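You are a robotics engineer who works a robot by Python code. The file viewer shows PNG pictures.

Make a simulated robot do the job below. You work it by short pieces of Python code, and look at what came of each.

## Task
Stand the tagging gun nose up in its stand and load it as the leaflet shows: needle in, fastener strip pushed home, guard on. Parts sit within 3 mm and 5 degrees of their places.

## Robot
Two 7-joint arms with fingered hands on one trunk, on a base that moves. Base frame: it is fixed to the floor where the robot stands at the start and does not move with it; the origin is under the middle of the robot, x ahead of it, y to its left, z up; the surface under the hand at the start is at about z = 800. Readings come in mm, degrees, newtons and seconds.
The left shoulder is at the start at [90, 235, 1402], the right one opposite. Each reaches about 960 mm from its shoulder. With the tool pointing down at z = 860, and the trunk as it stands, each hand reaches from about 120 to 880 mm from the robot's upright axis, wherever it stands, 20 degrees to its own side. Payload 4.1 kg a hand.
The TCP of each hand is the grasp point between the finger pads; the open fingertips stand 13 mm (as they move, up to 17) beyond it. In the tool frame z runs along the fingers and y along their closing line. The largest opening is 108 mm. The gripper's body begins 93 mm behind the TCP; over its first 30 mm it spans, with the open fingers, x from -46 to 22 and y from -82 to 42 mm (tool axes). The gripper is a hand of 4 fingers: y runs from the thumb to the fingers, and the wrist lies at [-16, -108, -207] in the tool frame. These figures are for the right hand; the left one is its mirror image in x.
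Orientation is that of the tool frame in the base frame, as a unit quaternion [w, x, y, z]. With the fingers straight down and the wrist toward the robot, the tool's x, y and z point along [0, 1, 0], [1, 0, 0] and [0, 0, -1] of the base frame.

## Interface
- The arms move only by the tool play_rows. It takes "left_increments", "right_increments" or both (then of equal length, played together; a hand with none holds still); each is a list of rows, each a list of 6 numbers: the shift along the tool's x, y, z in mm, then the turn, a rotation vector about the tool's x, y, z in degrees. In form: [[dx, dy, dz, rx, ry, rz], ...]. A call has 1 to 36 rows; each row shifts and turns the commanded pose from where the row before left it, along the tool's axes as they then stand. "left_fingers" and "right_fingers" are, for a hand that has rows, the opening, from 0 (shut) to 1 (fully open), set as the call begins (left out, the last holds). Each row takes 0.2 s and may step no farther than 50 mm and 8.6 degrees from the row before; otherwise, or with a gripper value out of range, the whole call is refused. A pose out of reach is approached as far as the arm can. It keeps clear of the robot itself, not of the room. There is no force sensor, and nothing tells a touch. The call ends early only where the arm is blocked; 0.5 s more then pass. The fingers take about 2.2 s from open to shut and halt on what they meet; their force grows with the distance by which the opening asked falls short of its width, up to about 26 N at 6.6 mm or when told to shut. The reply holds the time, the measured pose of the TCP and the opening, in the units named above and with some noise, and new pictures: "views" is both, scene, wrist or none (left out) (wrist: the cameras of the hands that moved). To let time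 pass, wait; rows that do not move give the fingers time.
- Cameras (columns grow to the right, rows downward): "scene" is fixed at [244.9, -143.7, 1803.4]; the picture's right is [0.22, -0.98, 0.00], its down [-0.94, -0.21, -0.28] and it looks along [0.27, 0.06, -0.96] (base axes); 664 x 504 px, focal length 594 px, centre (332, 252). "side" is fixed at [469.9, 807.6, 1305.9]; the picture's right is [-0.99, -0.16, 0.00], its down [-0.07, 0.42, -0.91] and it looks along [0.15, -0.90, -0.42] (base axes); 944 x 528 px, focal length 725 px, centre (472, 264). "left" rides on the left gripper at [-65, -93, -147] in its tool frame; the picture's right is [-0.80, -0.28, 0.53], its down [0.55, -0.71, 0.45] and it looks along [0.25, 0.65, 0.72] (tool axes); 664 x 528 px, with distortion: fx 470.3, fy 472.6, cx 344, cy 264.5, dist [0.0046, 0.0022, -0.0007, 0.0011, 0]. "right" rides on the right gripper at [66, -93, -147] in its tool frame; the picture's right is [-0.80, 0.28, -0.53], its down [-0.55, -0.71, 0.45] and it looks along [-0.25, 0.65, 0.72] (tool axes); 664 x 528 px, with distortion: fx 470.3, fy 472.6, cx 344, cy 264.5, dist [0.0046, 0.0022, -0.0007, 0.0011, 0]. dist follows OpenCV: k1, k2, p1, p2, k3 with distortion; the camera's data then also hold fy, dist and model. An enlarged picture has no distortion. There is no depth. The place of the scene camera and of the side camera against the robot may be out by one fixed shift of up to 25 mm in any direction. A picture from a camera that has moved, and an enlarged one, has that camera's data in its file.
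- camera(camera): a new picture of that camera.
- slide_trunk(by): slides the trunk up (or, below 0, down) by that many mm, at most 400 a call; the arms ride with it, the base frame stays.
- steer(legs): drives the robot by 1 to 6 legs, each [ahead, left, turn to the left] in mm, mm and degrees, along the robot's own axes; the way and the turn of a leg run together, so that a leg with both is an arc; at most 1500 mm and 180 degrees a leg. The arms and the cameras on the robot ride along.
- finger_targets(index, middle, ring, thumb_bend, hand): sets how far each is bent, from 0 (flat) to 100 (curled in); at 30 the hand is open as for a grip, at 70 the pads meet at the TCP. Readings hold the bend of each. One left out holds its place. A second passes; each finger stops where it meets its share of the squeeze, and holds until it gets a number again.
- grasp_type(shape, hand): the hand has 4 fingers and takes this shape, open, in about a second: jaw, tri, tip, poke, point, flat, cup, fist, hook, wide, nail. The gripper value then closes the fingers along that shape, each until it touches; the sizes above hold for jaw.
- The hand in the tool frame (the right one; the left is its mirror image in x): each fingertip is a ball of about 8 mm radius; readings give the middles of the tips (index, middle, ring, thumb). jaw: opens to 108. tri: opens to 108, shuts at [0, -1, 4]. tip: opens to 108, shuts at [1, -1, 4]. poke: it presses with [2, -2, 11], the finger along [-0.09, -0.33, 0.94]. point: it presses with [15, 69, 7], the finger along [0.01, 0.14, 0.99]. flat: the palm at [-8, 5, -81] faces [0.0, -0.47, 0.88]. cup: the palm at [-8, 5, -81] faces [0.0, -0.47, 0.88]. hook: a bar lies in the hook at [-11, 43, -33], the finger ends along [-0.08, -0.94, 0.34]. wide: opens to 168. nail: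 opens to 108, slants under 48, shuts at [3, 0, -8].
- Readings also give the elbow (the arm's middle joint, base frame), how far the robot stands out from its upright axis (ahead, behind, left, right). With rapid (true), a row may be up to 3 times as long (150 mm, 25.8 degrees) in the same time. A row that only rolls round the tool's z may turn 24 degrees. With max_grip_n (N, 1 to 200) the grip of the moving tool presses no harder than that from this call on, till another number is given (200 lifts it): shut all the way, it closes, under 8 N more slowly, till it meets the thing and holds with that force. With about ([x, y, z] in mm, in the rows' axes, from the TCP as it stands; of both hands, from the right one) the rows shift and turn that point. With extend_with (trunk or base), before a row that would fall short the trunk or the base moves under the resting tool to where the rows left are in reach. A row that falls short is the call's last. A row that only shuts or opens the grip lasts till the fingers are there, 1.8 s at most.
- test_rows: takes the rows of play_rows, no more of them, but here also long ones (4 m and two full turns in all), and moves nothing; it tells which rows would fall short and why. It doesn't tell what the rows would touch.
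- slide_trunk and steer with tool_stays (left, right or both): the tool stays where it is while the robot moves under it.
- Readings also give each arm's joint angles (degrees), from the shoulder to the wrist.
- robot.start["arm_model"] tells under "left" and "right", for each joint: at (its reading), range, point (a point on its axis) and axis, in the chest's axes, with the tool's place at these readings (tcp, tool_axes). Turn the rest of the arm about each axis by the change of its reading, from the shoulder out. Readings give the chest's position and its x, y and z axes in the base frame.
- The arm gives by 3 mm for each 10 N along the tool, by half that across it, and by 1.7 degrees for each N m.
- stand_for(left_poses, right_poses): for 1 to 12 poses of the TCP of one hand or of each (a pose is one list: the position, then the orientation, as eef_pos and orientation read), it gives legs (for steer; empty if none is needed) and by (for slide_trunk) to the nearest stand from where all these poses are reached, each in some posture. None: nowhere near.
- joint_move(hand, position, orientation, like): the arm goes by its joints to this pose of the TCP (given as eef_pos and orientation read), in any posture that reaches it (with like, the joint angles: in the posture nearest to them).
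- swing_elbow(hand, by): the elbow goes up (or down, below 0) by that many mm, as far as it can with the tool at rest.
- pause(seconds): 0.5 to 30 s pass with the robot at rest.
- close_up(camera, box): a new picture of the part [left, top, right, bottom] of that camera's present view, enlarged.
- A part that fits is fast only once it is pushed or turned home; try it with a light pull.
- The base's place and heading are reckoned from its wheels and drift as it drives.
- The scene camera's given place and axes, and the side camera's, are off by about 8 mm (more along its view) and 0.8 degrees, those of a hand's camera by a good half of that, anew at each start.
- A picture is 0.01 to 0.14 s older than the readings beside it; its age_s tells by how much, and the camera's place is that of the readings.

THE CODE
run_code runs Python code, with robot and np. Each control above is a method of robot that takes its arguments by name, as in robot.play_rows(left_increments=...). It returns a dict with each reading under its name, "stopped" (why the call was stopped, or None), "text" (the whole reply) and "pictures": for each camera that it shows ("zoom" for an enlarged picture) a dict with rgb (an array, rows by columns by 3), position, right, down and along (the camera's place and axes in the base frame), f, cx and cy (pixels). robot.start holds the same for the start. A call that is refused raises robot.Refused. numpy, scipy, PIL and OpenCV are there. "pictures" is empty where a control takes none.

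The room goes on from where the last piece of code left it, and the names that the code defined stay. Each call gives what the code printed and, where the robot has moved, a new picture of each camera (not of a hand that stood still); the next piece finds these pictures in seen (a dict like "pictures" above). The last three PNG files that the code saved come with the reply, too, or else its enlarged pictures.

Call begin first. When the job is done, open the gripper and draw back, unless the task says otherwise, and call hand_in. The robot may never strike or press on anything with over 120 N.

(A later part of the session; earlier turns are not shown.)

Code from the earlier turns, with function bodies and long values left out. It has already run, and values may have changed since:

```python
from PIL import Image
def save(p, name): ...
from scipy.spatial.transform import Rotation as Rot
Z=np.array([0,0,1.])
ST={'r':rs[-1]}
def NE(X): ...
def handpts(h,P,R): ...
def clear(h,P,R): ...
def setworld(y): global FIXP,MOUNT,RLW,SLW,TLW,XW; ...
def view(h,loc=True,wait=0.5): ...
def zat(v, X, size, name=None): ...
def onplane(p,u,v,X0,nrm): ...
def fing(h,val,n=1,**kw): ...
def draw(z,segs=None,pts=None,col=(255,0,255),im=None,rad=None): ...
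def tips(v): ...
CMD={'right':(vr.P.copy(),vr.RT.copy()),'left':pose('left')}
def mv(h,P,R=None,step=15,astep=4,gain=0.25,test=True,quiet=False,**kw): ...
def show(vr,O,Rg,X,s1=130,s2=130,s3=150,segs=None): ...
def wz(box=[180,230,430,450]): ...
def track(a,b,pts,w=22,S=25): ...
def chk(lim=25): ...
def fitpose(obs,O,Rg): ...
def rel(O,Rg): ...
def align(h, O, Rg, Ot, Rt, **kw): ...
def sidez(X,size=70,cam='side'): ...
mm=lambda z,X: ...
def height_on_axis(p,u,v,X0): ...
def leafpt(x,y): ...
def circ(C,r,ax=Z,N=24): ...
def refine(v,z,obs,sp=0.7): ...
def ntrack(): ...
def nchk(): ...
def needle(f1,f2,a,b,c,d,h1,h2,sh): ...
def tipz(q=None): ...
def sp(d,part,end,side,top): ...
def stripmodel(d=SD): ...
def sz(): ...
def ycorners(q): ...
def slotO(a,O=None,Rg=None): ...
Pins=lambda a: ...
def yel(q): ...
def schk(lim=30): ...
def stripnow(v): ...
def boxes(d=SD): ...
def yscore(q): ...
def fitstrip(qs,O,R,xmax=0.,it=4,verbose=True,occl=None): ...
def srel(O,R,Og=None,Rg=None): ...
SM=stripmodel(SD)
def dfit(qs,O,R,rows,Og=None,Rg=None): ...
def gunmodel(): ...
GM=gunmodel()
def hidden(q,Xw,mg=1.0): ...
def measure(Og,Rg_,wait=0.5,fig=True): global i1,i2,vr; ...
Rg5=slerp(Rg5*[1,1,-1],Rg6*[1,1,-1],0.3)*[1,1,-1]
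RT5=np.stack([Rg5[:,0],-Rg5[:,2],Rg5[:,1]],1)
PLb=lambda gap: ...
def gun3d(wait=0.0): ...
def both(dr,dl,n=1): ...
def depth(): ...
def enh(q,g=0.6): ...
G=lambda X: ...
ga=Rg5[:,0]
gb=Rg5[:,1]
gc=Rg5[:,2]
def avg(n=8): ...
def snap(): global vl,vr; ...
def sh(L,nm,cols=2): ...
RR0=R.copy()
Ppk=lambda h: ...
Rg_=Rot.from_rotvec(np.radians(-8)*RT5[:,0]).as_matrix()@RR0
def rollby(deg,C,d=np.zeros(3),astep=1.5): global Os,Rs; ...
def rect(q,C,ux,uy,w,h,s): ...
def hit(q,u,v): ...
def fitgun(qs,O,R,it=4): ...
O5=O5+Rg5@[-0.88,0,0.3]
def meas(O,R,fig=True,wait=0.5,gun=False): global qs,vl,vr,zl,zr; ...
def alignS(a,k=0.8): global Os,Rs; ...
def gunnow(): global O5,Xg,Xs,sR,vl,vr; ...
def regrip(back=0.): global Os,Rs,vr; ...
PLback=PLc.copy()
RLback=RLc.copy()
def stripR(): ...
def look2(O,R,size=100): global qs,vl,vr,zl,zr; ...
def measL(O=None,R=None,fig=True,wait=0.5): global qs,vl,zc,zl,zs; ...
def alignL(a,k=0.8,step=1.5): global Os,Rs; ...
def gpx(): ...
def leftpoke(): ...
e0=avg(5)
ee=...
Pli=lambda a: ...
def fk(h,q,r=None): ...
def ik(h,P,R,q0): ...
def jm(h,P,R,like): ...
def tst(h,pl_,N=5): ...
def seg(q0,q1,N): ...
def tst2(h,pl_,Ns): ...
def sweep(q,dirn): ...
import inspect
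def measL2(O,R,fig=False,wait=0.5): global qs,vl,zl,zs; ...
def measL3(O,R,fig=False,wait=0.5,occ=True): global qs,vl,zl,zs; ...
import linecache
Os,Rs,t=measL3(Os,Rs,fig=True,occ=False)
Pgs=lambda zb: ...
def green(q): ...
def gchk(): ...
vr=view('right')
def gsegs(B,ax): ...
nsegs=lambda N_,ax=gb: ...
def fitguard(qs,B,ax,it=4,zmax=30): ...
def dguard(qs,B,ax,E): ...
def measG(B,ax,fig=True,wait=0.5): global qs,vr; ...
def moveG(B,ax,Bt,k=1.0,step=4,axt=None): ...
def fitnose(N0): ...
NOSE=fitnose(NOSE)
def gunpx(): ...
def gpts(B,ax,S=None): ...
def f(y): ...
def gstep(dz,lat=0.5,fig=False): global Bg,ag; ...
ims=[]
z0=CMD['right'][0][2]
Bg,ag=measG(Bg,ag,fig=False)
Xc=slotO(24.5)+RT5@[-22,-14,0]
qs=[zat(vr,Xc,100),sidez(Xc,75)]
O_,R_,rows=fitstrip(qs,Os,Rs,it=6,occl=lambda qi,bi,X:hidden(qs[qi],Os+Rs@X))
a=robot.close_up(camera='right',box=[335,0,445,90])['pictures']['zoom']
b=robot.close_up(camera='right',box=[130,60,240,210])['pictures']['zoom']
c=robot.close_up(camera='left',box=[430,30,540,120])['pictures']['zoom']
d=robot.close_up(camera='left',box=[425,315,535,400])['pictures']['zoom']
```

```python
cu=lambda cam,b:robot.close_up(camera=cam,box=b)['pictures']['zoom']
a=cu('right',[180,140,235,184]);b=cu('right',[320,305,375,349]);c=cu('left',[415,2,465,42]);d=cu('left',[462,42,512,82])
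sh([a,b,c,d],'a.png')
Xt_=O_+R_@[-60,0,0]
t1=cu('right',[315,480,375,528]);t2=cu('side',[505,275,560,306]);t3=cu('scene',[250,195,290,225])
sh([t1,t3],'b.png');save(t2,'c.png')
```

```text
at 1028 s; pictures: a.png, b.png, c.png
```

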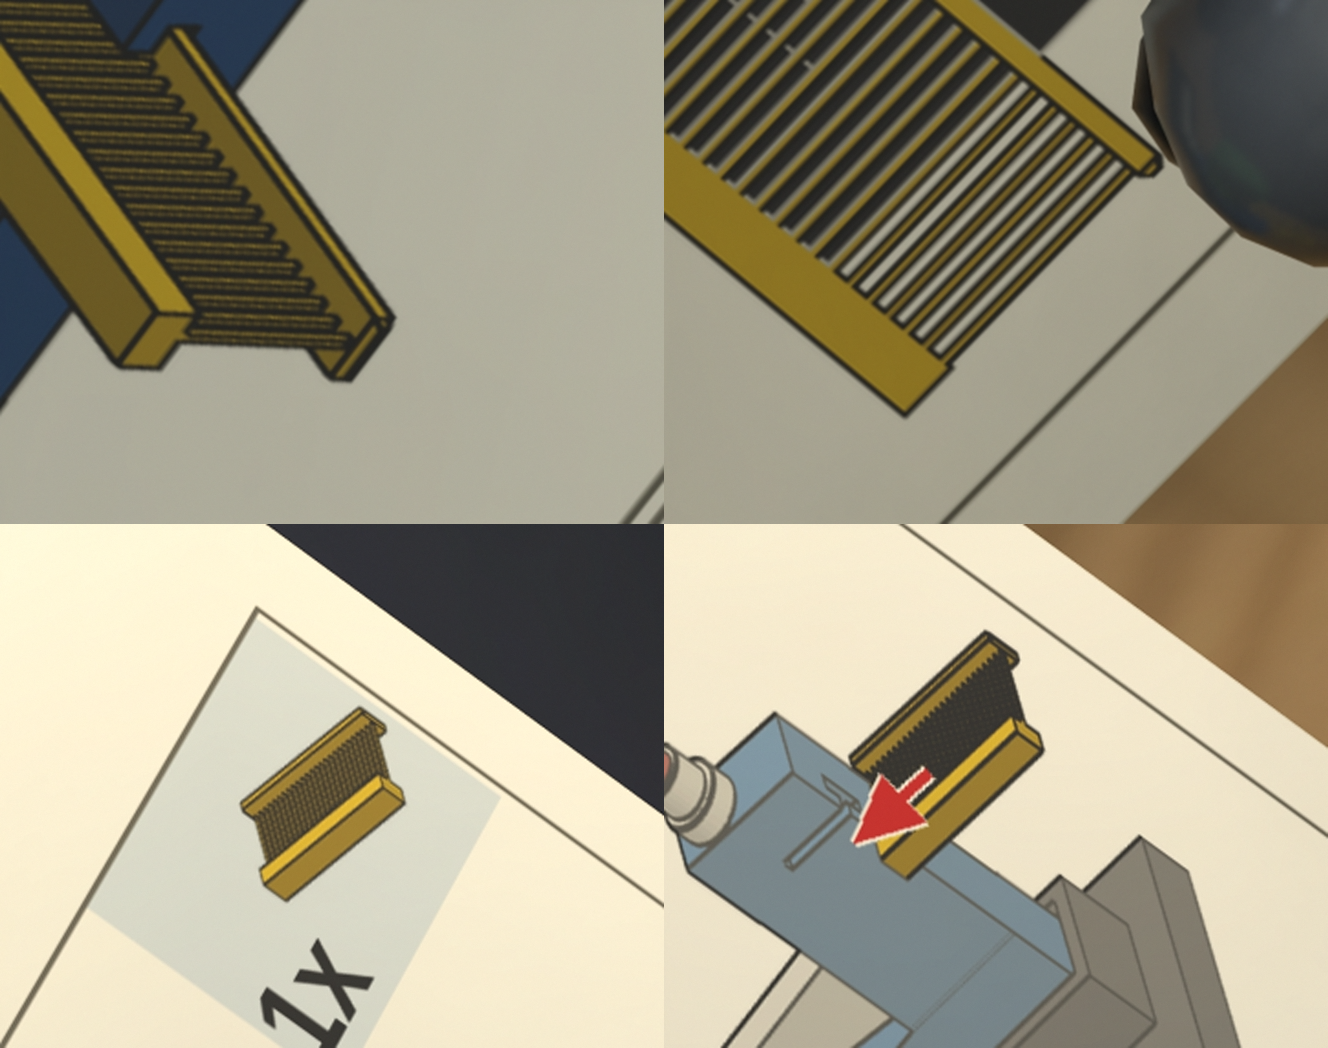

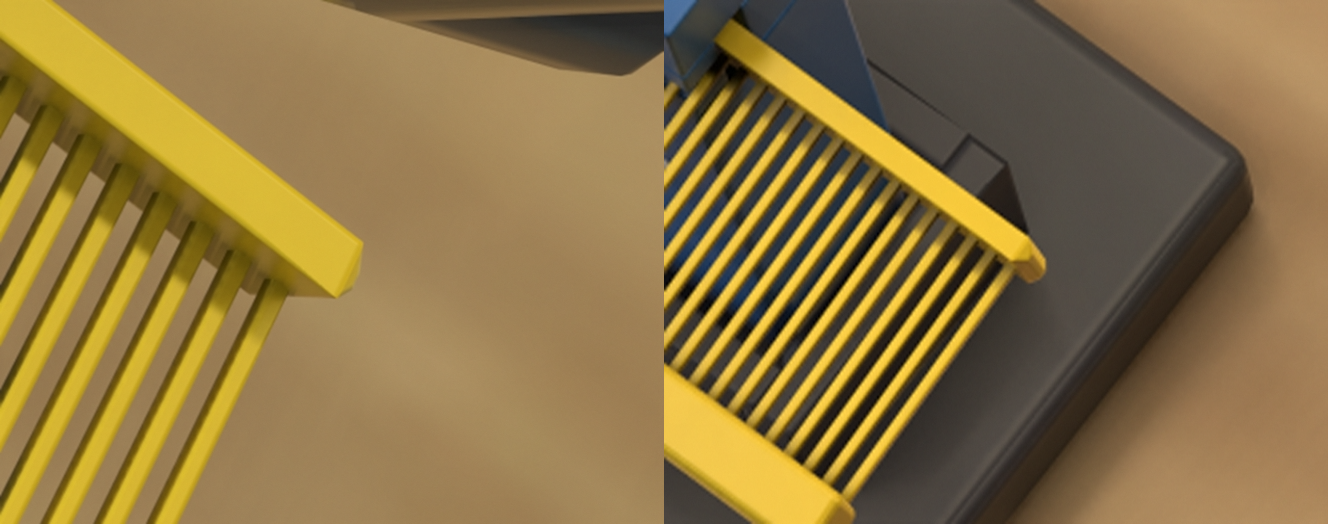

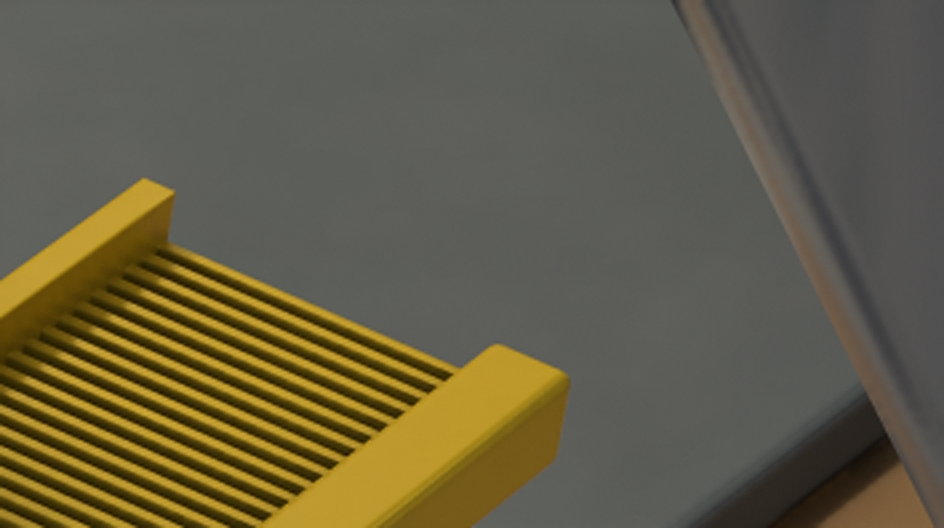

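```python
print('give R',ee[0]-e0[0],'L',ee[1]-e0[1])
print('RLback in gun frame (cols x,y,z)\n',np.round(Rg5.T@RLback,2),G(PLback))
print('Rg_\n',np.round(Rg5.T@Rg_,2));print('RR0\n',np.round(Rg5.T@RR0,2))
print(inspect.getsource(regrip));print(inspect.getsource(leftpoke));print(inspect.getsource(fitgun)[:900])
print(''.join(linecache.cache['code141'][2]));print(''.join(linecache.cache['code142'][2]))
```

```text
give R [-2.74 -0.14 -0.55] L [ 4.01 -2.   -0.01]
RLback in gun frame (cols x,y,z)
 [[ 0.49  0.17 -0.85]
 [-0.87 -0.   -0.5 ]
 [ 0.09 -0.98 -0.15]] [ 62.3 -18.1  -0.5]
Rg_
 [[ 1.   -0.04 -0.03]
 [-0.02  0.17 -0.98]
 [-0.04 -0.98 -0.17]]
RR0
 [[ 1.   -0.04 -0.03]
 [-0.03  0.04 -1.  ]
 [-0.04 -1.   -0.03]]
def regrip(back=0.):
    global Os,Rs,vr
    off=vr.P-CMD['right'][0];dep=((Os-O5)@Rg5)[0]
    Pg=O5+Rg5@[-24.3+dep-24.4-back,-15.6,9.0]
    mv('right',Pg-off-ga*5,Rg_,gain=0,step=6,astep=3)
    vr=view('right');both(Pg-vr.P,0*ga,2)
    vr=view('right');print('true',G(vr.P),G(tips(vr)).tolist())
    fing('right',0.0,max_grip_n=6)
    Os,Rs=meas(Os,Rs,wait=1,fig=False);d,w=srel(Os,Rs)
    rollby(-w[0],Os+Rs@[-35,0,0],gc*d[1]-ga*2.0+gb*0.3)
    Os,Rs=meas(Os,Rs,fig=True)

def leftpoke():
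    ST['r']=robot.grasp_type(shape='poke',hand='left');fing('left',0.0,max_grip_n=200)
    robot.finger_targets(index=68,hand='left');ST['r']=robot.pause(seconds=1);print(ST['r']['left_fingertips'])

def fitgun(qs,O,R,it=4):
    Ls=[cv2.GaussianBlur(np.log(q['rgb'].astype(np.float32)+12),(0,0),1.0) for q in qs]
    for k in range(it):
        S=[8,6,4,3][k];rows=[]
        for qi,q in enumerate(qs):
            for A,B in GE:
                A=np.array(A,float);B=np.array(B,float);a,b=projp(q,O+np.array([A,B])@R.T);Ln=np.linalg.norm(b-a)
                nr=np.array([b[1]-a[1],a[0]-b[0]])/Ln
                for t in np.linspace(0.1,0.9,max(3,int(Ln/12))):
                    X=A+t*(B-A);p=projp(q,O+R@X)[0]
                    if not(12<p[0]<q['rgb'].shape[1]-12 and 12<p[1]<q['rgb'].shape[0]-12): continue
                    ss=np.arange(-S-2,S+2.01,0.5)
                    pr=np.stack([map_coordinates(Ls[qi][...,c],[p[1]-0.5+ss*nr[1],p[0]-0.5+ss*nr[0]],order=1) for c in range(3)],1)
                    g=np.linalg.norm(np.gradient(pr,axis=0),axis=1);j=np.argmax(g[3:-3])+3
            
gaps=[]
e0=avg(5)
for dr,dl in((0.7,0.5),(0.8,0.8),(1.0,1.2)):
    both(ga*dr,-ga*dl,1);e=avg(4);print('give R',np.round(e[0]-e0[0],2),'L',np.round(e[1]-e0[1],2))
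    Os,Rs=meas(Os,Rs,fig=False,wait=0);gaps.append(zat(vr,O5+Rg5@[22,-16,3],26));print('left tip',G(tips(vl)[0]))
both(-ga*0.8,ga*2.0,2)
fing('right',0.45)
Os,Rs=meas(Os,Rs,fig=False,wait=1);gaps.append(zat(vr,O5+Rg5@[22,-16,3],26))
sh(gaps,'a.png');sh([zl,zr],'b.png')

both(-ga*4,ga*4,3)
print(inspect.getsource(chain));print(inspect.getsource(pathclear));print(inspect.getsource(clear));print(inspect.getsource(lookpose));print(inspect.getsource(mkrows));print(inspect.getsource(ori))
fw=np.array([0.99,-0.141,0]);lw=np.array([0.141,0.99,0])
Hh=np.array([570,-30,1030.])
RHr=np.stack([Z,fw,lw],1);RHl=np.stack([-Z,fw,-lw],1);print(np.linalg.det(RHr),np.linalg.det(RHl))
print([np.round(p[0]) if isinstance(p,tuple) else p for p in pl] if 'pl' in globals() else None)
at 1028 s; pictures: none, as the robot has not moved
```

```python
def Rsq(tilt=45,yaw=0):
    t=np.radians(tilt);z=-np.cos(t)*gb-np.sin(t)*gc;y=ga.copy();R=np.stack([np.cross(y,z),y,z],1)
    return Rot.from_rotvec(np.radians(yaw)*gb).as_matrix()@R
Rq=Rsq(45);print(np.round(Rg5.T@Rq,2),np.linalg.det(Rq))
Pq=O5+Rg5@[4.5,-13.5,-4.5]
P1=CMD['right'][0]+Z*15+gc*45-ga*30
tst('right',[(P1,CMD['right'][1]),(Pq-Rq[:,2]*130,Rq),(Pq,Rq)],10)
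for d in(130,0):
    print(d,clear('right',Pq-Rq[:,2]*d,Rq),NE(Pq-Rq[:,2]*d+Rq@[-16,-108,-207]),NE(Pq-Rq[:,2]*d+Rq@MOUNT['right'][0]))
q=ik('right',Pq,Rq,np.array(ST['r']['right_joint angles']));print(np.round(q),np.round(fk('right',q)[2][3]))
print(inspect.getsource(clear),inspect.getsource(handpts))
```

```text
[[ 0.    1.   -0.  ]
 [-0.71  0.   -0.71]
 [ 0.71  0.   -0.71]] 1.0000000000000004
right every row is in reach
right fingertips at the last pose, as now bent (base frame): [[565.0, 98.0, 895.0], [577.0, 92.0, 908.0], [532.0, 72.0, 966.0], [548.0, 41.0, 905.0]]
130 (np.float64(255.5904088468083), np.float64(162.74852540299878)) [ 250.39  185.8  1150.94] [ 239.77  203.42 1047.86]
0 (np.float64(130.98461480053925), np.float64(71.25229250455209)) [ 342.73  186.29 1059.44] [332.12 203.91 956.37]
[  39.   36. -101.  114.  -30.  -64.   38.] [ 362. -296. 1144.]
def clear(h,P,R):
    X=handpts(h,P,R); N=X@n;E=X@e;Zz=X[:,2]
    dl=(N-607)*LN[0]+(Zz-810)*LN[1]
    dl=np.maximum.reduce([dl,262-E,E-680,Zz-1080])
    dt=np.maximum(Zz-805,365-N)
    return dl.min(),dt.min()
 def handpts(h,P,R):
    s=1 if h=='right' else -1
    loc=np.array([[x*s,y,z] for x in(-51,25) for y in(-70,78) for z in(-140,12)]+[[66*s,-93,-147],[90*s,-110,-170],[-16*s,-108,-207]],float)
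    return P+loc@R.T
at 1028 s; pictures: scene, side
```

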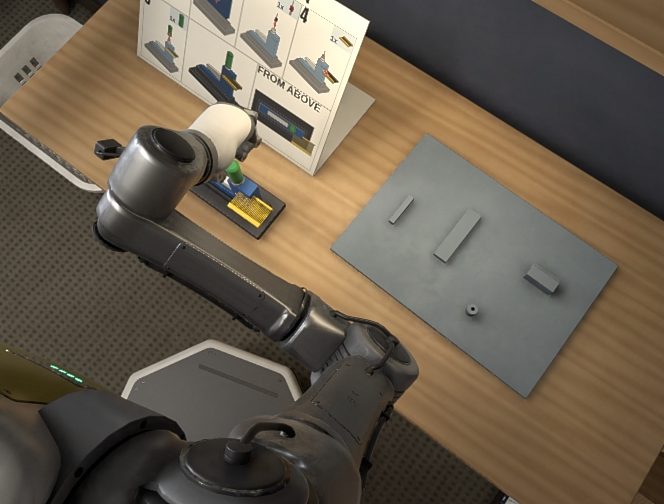

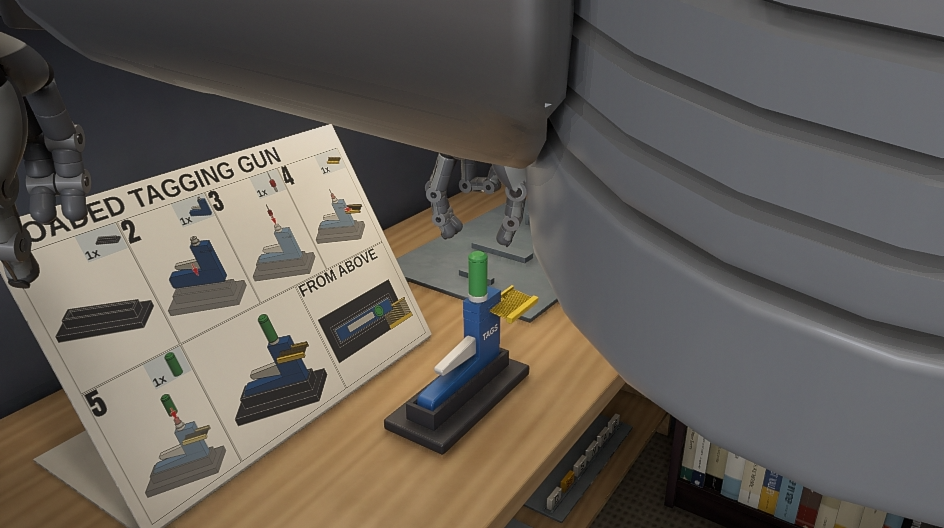

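```python
mv('right',P1,gain=0,step=10)
mv('right',Pq-Rq[:,2]*105,Rq,gain=0,step=10,astep=4)
fing('right',0.93)
mv('right',Pq-Rq[:,2]*45,Rq,gain=0,step=10)
vr=view('right');print(G(vr.P),G(tips(vr)))
Xq=O5+Rg5@[4,-10,0]
for q,nm in((zat(vr,Xq,170),'a.png'),(sidez(Xq+Z*20,150),'b.png')): Image.fromarray(draw(q,O5+GM@Rg5.T,tips(vr),rad=7.5,im=draw(q,O_+SM@R_.T),col=(0,255,255))).save(nm)
```

```text
right at [ 521.3   82.2 1012.8] err [ 3.66  0.72 -0.13] [ 0.43 -0.19 -0.28] q [19, 14, -67, 130, -17, -113, 73] w 43.2
right at [493.3 101.4 977.3] err [3.88 0.64 0.81] [ 0.23 -0.28 -0.06] q [42, 32, -107, 130, -29, -84, 34] w 43.2
open 0.93 101.1 [32.0, 33.0, 95.0, 33.0] [[10.2, 57.7, 3.3], [-9.1, 58.2, 4.3], [-27.5, -8.7, -60.1], [-7.4, -57.7, 3.1]]
right at [532.8  85.7 934.4] err [4.5  2.41 0.14] [ 0.24 -0.24 -0.03] q [42, 35, -106, 121, -29, -74, 39] w 101.1
right leaflet pts 17 (array([-0.04,  0.02,  0.03, -0.19, -1.03, -0.2 ]), 0.06)
[ 8.1 18.5 23.8] [[ 65.9   9.2  28.6]
 [ 66.3  22.2  14.3]
 [ -0.9  80.4  46.8]
 [-49.6  21.2  16.4]]
at 1038 s; pictures: scene, right, side, a.png, b.png
```

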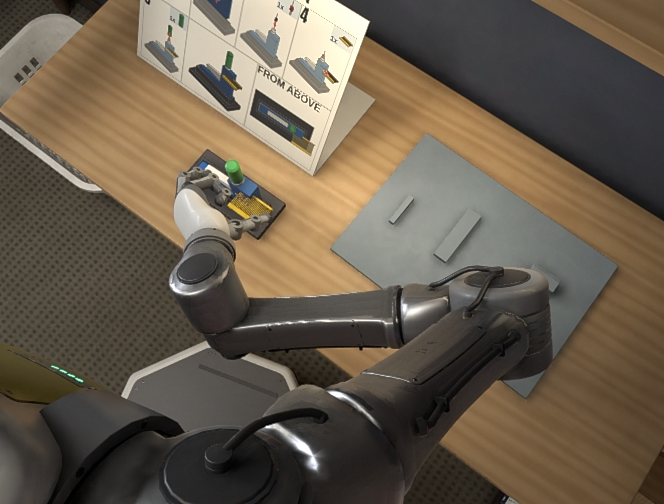

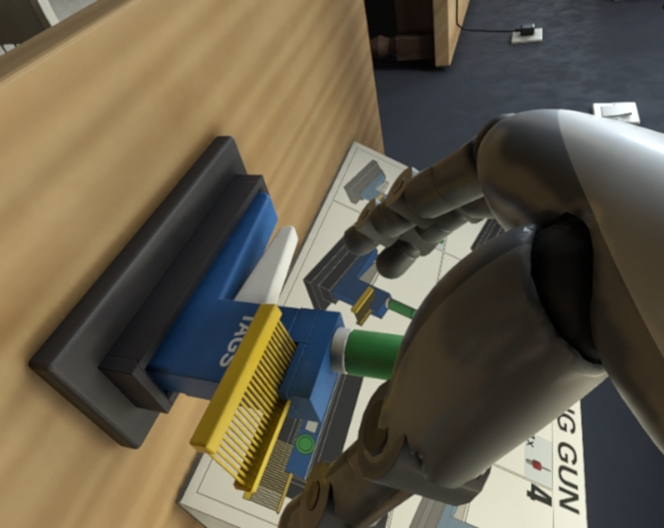

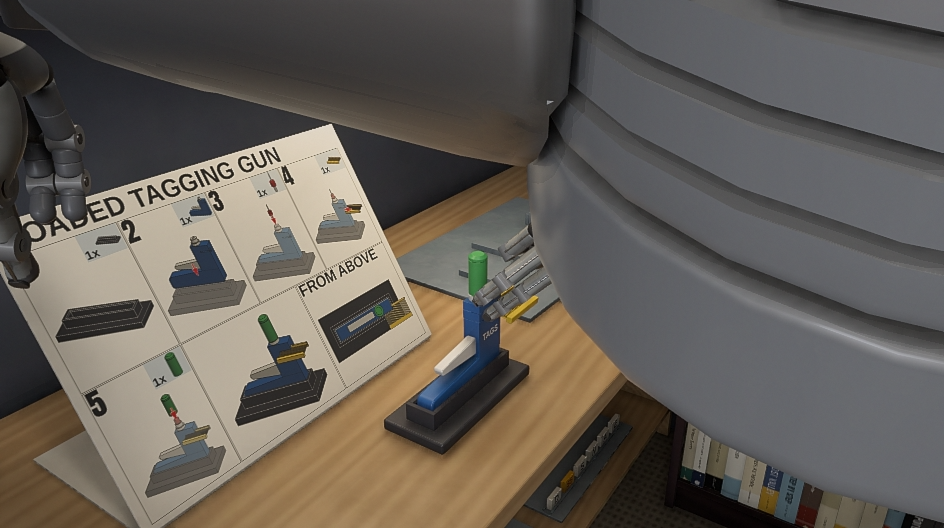

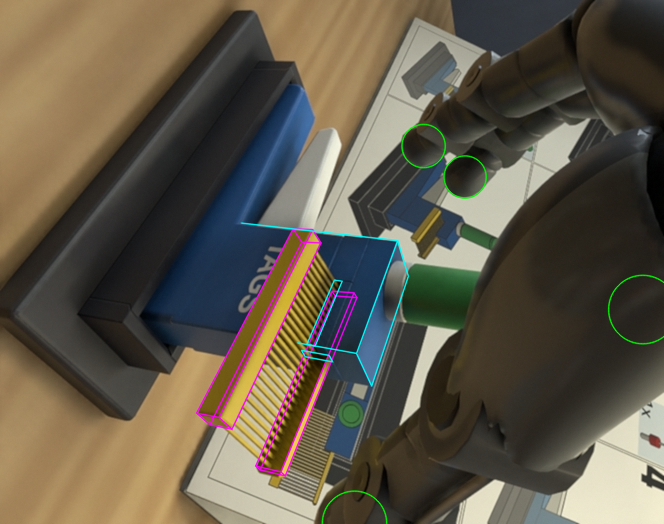

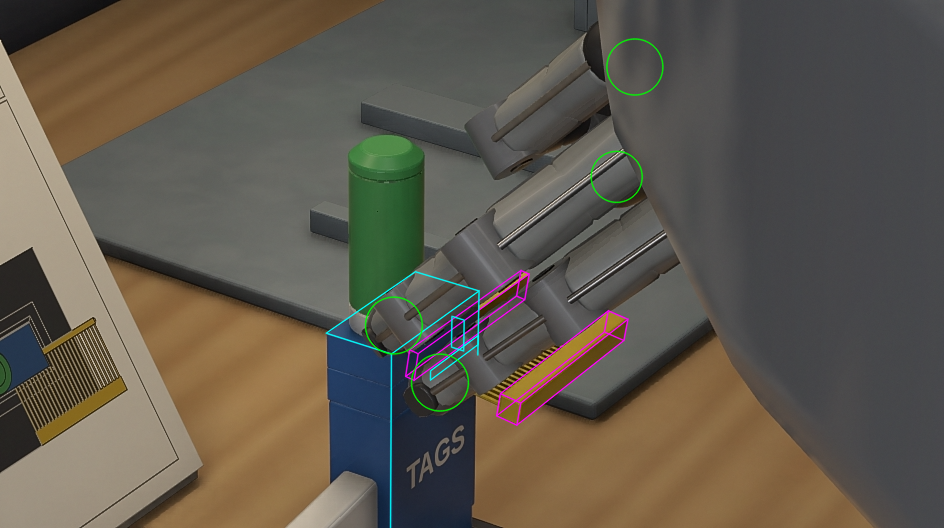

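```python
qz=sidez(Xq+Z*20,150)
for uv in [(466,124),(497,178),(488,108),(530,165),(482,150)]:
    for x in (-19,-28,-37):
        X=onplane(qz,*uv,vr.P+vr.RT@[x,0,0],vr.RT[:,0]);print(uv,np.round(vr.RT.T@(X-vr.P),1),end=' ')
    print()
qc=sidez(vr.P,200,'scene');Image.fromarray(draw(qc,None,tips(vr),rad=7.5)).save('a.png')
for tl_ in(55,62,70):
    R=Rsq(tl_);tst('right',[(Pq-R[:,2]*45,R),(Pq,R)],8);print(tl_,clear('right',Pq,R),[G(Pq+R@[-28,y,z]).tolist() for y,z in((25,-35),(35,-45))])
```

```text
(466, 124) [ -19.   335.4 -277.2] (466, 124) [ -28.   210.3 -177.1] (466, 124) [-37.   85.2 -77. ] 
(497, 178) [ -19.   158.  -133.5] (497, 178) [-28.  -44.5  29.3] (497, 178) [ -37. -247.  192.] 
(488, 108) [ -19.   333.3 -280. ] (488, 108) [ -28.   207.3 -181.1] (488, 108) [-37.   81.2 -82.2] 
(530, 165) [ -19.   108.1 -103.4] (530, 165) [ -28.  -116.2   72.5] (530, 165) [ -37.  -340.4  248.5] 
(482, 150) [ -19.   269.  -223.6] (482, 150) [ -28.   114.9 -100.1] (482, 150) [-37.  -39.2  23.4] 
right every row is in reach
right fingertips at the last pose, as now bent (base frame): [[580.0, 123.0, 892.0], [589.0, 119.0, 908.0], [523.0, 76.0, 959.0], [540.0, 14.0, 906.0]]
55 (np.float64(139.2748243857562), np.float64(70.0752667544939)) [[29.5, 29.5, 8.1], [39.5, 35.2, 16.3]]
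right every row is in reach
right fingertips at the last pose, as now bent (base frame): [[581.0, 123.0, 892.0], [589.0, 119.0, 909.0], [517.0, 79.0, 954.0], [539.0, 14.0, 907.0]]
62 (np.float64(144.83323644910922), np.float64(69.74526805307255)) [[29.5, 27.7, 13.3], [39.5, 32.3, 22.1]]
right every row is in reach
right fingertips at the last pose, as now bent (base frame): [[582.0, 122.0, 892.0], [588.0, 119.0, 910.0], [511.0, 82.0, 948.0], [538.0, 14.0, 908.0]]
70 (np.float64(141.48545149936876), np.float64(69.87400066179225)) [[29.5, 24.8, 18.8], [39.5, 28.2, 28.2]]
at 1038 s; pictures: scene, side, a.png
```

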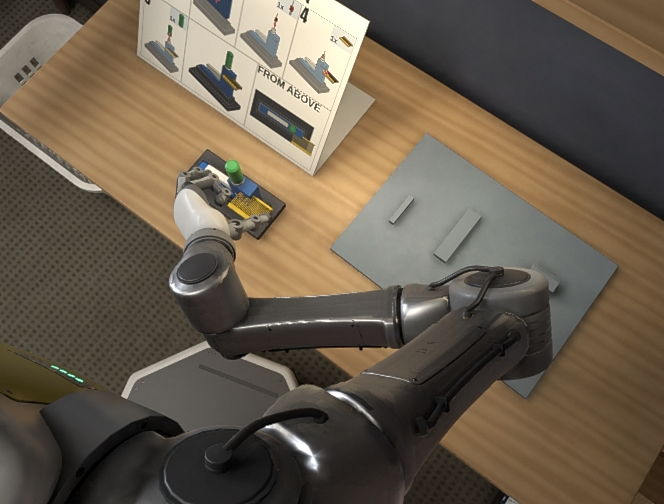

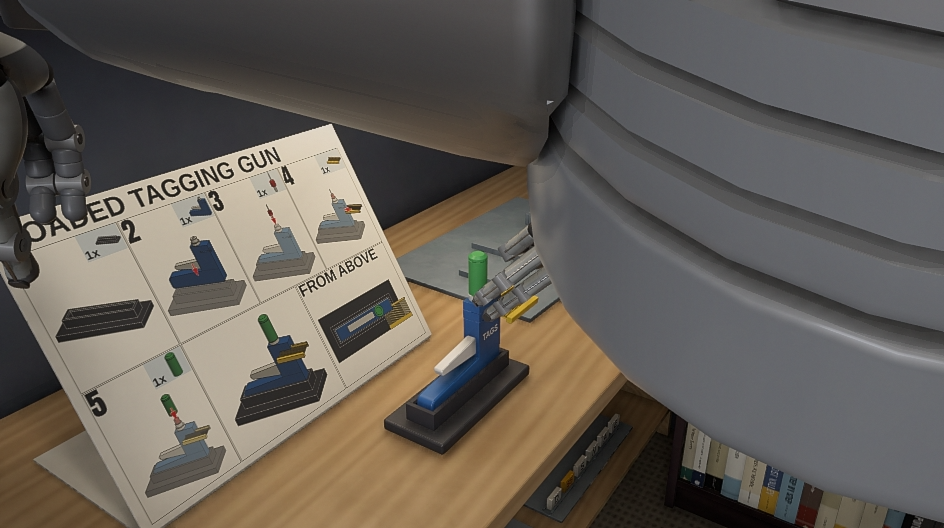

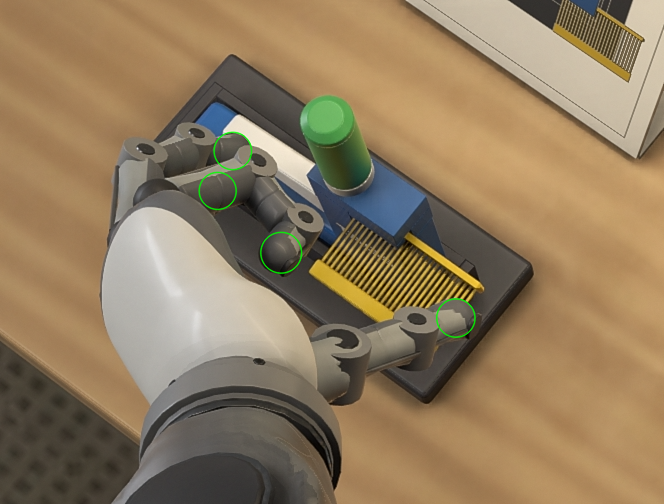

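```python
J=[vr.RT.T@(onplane(qc,*uv,vr.P+vr.RT@[x,0,0],vr.RT[:,0])-vr.P) for uv,x in (((260,160),-36),((303,216),-35),((416,320),-16),((343,340),-22),((193,132),-17),((143,149),-18))];print(np.round(J,1))
Rq=Rsq(68);Pq=O5+Rg5@[4.5,-17.0,-3.5]
for j in J[:2]:
    X=G(Pq+Rq@[-28,j[1],j[2]]);print(X,'to guard axis',np.hypot(X[0]-32,X[2]+11))
off=vr.P-CMD['right'][0];print(off@Rg5)
mv('right',Pq-off-Rq[:,2]*60+gb*8,Rq,gain=0,step=6,astep=3)
vr=view('right');print(G(vr.P),G(tips(vr)),(vr.P-CMD['right'][0])@Rg5)
for q,nm in((zat(vr,Xq,170),'a.png'),(sidez(Xq+gc*30,170,'scene'),'b.png')): Image.fromarray(draw(q,O5+GM@Rg5.T,tips(vr),rad=7.5,im=draw(q,O_+SM@R_.T),col=(0,255,255))).save(nm)
```

```text
[[-36.   27.7 -30.7]
 [-35.   -3.2 -43.1]
 [-16.  -54.6 -27. ]
 [-22.  -50.5 -73.8]
 [-17.   67.9 -13.3]
 [-18.   67.9 -44.5]]
[32.2 20.5 14.5] to guard axis 25.500784301664137
[ 1.3 25.1 26. ] to guard axis 48.07795752733263
[ 3.63  0.16 -3.56]
right at [503.9  93.2 929.5] err [2.93 1.54 0.38] [ 0.56  0.11 -0.09] q [36, 27, -113, 109, -51, -87, 34] w 101.1
right leaflet pts 51 (array([-0.05,  0.09,  0.01,  0.63, -0.79,  0.64]), 0.08)
[ 4.2 14.4 52.3] [[ 62.    4.1  53.1]
 [ 62.4  21.6  44.9]
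 [ -4.8  62.6  97.5]
 [-53.5  19.6  46.7]] [ 3.34  1.06 -3.34]
at 1041 s; pictures: scene, right, side, a.png, b.png
```

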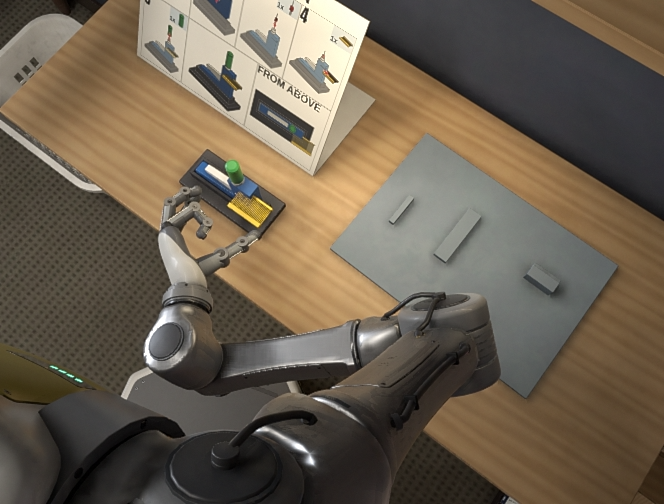

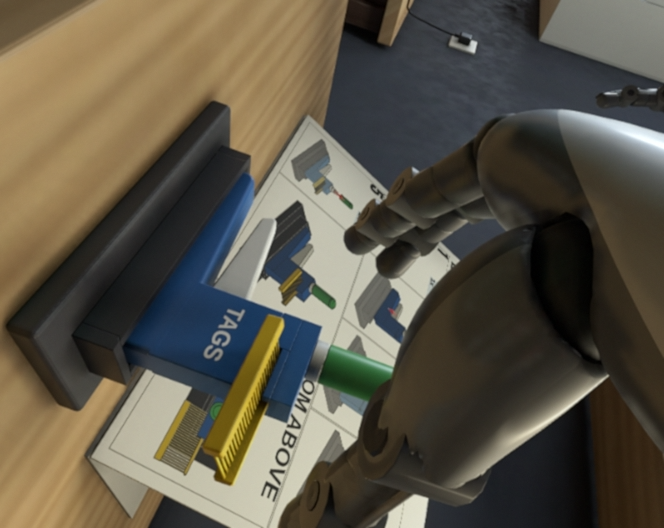

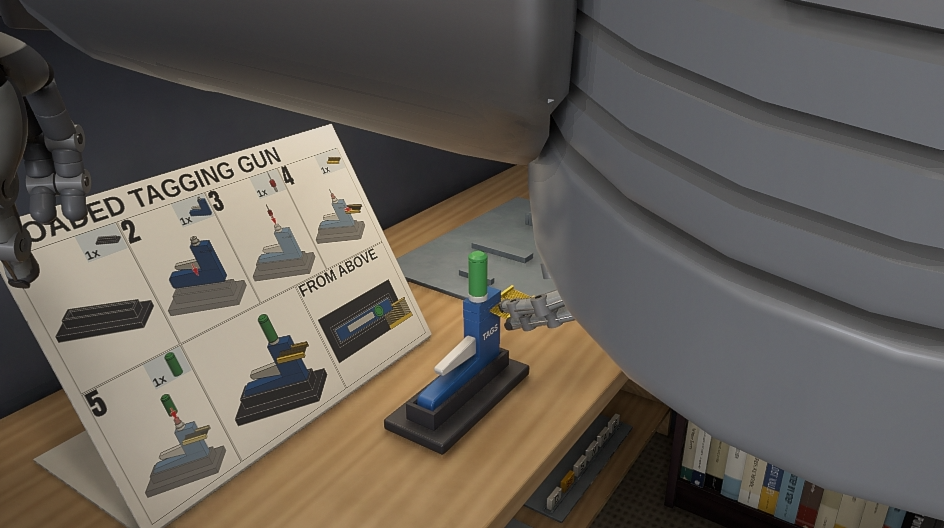

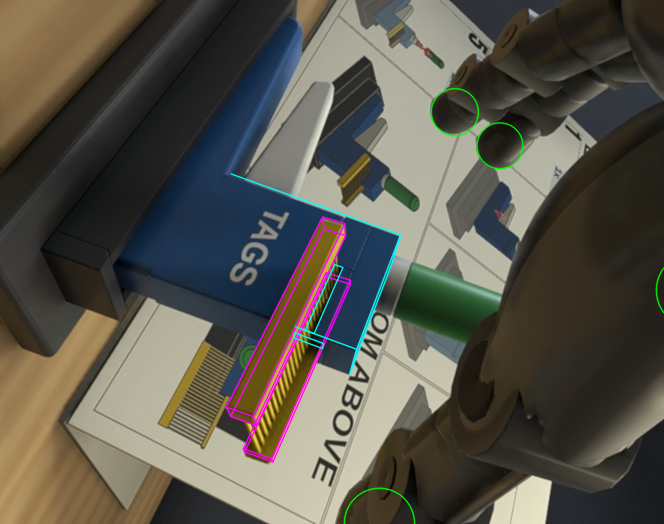

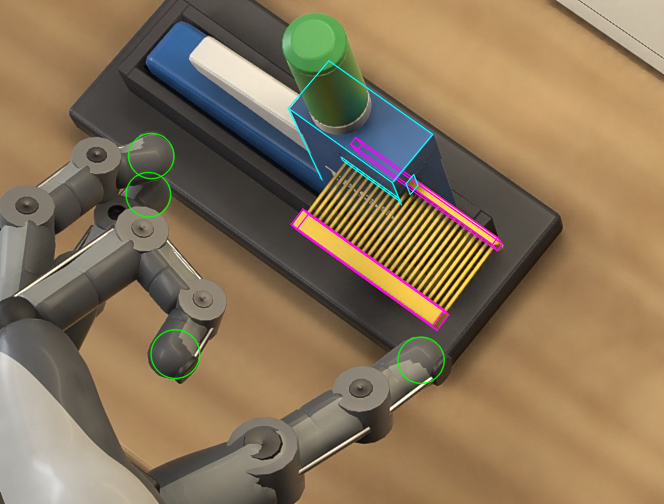

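```python
zr=zat(vr,Xq,170)
print('trigger',[G(onplane(zr,*uv,O5+Rg5@[0,0,-4],gc)).tolist() for uv in((299,190),(333,95),(320,83))])
Rq=Rot.from_rotvec(np.radians(4.6)*gc).as_matrix()@Rsq(68,4)
TT=np.array([[10.3,49.5,3.6],[-9.2,49.5,4.3],[-6.3,-48.5,3.1]])
Pq=O5+Rg5@[-43.6,-16.3,-3.2]-Rq@TT[2]
print(G(Pq),G(Pq+TT@Rq.T));X=G(Pq+Rq@[-28,27.7,-30.7]);print('ring pip',X,np.hypot(X[0]-32,X[2]+11))
off=vr.P-CMD['right'][0]
mv('right',Pq-off-Rq[:,2]*45+gb*4,Rq,gain=0,step=6,astep=2)
mv('right',Pq-off-Rq[:,2]*20,Rq,gain=0,step=5)
vr=view('right');print(G(vr.P),G(tips(vr)),(vr.P-CMD['right'][0])@Rg5)
def pics(sz=140):
    for q,nm in((zat(vr,Xq,sz),'a.png'),(sidez(Xq+gc*15,sz,'scene'),'b.png'),(sidez(Xq,sz*0.8),'c.png')): Image.fromarray(draw(q,None,tips(vr)[[0,1,3]],rad=7.5,im=draw(q,O_+SM@R_.T))).save(nm)
pics()
```

```text
trigger [[51.7, -41.8, -4.0], [102.3, -48.2, -4.0], [106.2, -55.7, -4.0]]
[  3.9 -24.8   5.4] [[ 52.2 -39.6   9.4]
 [ 54.2 -21.9   1.4]
 [-43.6 -16.3  -3.2]]
ring pip [33.2 10.4 25.3] 36.31982929475302
right at [509.6  89.5 911. ] err [4.46 1.74 0.02] [ 0.54 -0.5  -0.17] q [38, 28, -115, 108, -49, -83, 33] w 101.1
right at [532.1  80.1 897.4] err [ 5.46  1.07 -0.23] [ 0.54 -0.5  -0.17] q [39, 29, -114, 105, -49, -80, 36] w 101.1
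right leaflet pts 24 (array([-0.08,  0.03,  0.08, -0.78,  0.13,  0.4 ]), 0.04)
[  3.6 -18.1  23.7] [[ 60.3 -32.7  28.3]
 [ 62.5 -15.3  20.3]
 [ -4.8  30.4  68.7]
 [-53.   -8.4  14.2]] [ 3.77  0.22 -3.52]
at 1044 s; pictures: scene, right, side, a.png, b.png, c.png
```

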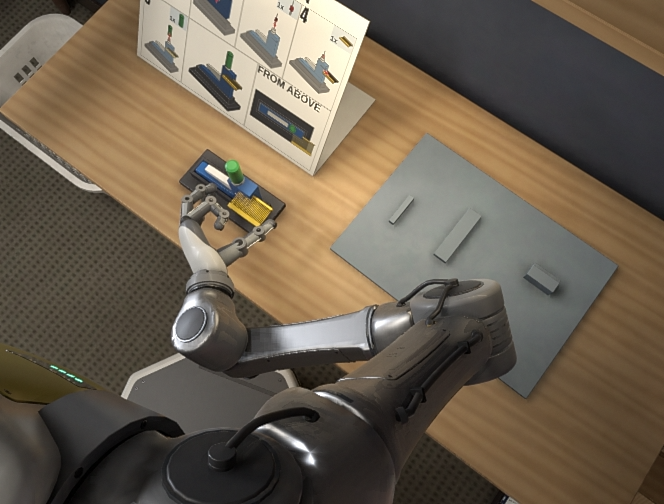

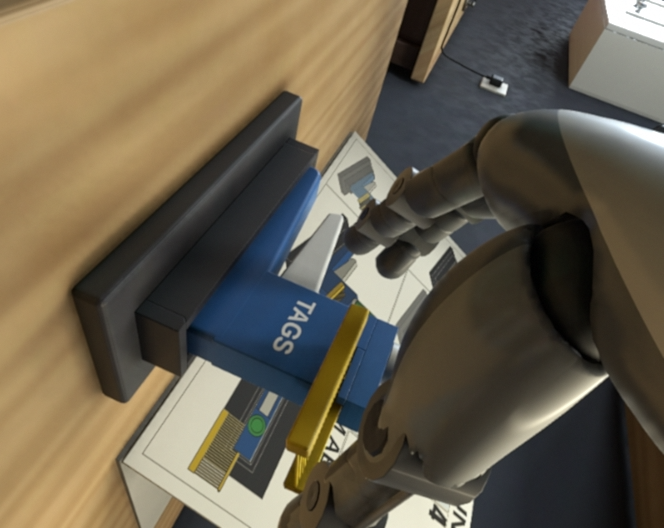

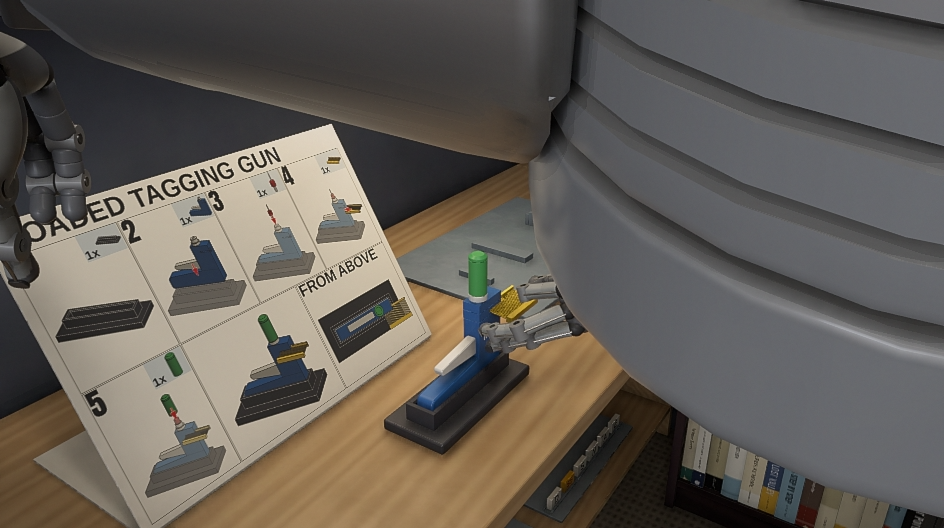

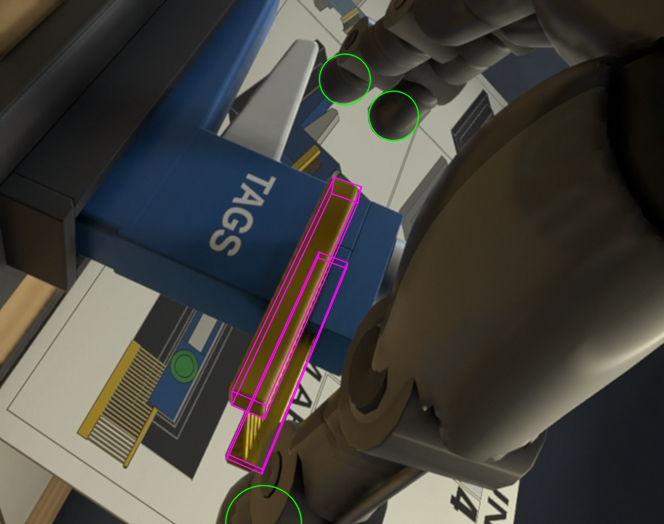

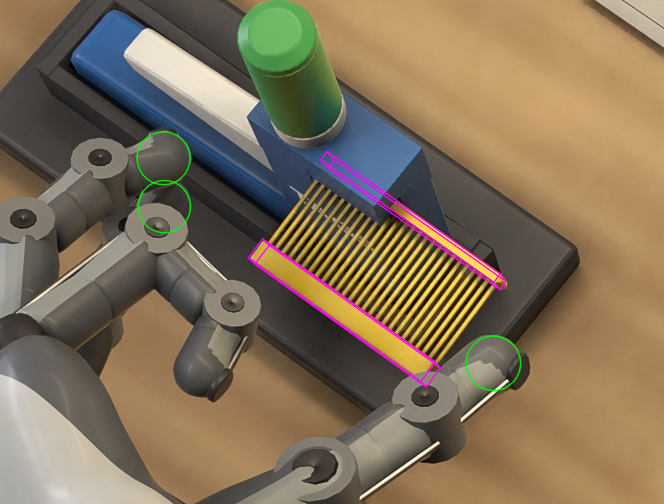

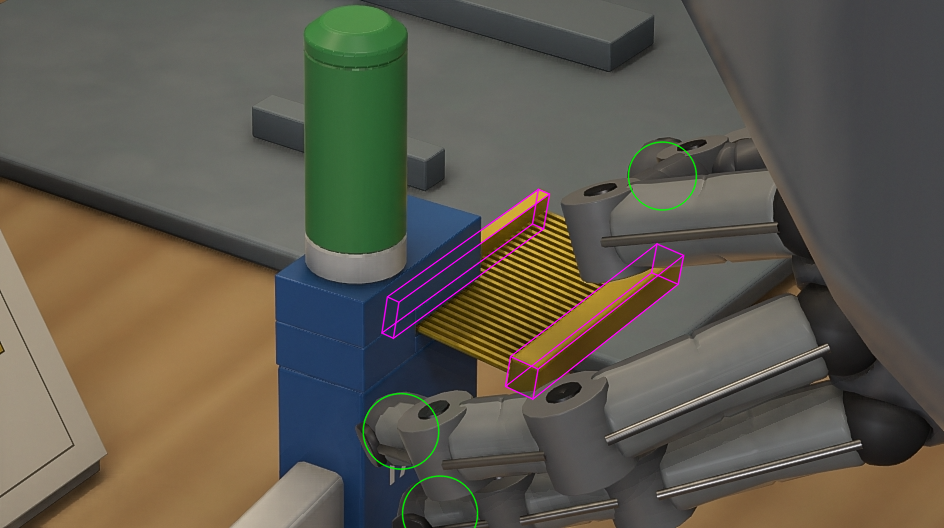

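```python
mv('right',CMD['right'][0]-Rq[:,2]*22+gb*3,gain=0,step=5)
Rq=Rot.from_rotvec(np.radians(-4.6)*gc).as_matrix()@Rsq(68,-4)
Pq=O5+Rg5@[-43.6,-16.3,-3.2]-Rq@TT[2]
print(G(Pq),G(Pq+TT@Rq.T));X=G(Pq+Rq@[-28,27.7,-30.7]);print('ring pip',X,np.hypot(X[0]-32,X[2]+11))
off=vr.P-CMD['right'][0]
mv('right',Pq-off-Rq[:,2]*40,Rq,gain=0,step=5,astep=2)
mv('right',Pq-off-Rq[:,2]*14,Rq,gain=0,step=5)
vr=view('right');print(G(vr.P),G(tips(vr)),(vr.P-CMD['right'][0])@Rg5)
pics()
```

```text
right at [513.1  88.5 910.2] err [5.38 1.78 1.34] [ 0.65 -0.42 -0.13] q [39, 28, -115, 108, -49, -83, 33] w 101.1
[  5.4 -17.1  -1.4] [[ 55.5 -24.   -4.3]
 [ 53.5  -6.2 -12.2]
 [-43.6 -16.3  -3.2]]
ring pip [31.2 22.6 14.6] 25.612496949731398
right at [503.   96.5 924.8] err [ 4.93  2.05 -0.18] [ 0.44 -0.14  0.02] q [34, 25, -112, 106, -54, -89, 38] w 101.1
right at [523.3  86.7 916.2] err [3.64 2.96 0.95] [ 0.38 -0.12  0.12] q [35, 26, -111, 104, -53, -86, 41] w 101.1
right leaflet pts 51 (array([-0.04,  0.15,  0.02,  0.65, -1.28, -0.12]), 0.07)
[ 5.3  0.5 32.2] [[ 63.7  -5.1  29.1]
 [ 62.1  12.3  20.9]
 [ -4.4  48.   78.1]
 [-52.9   1.2  30.5]] [ 4.01  1.19 -3.23]
at 1049 s; pictures: scene, right, side, a.png, b.png, c.png
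```

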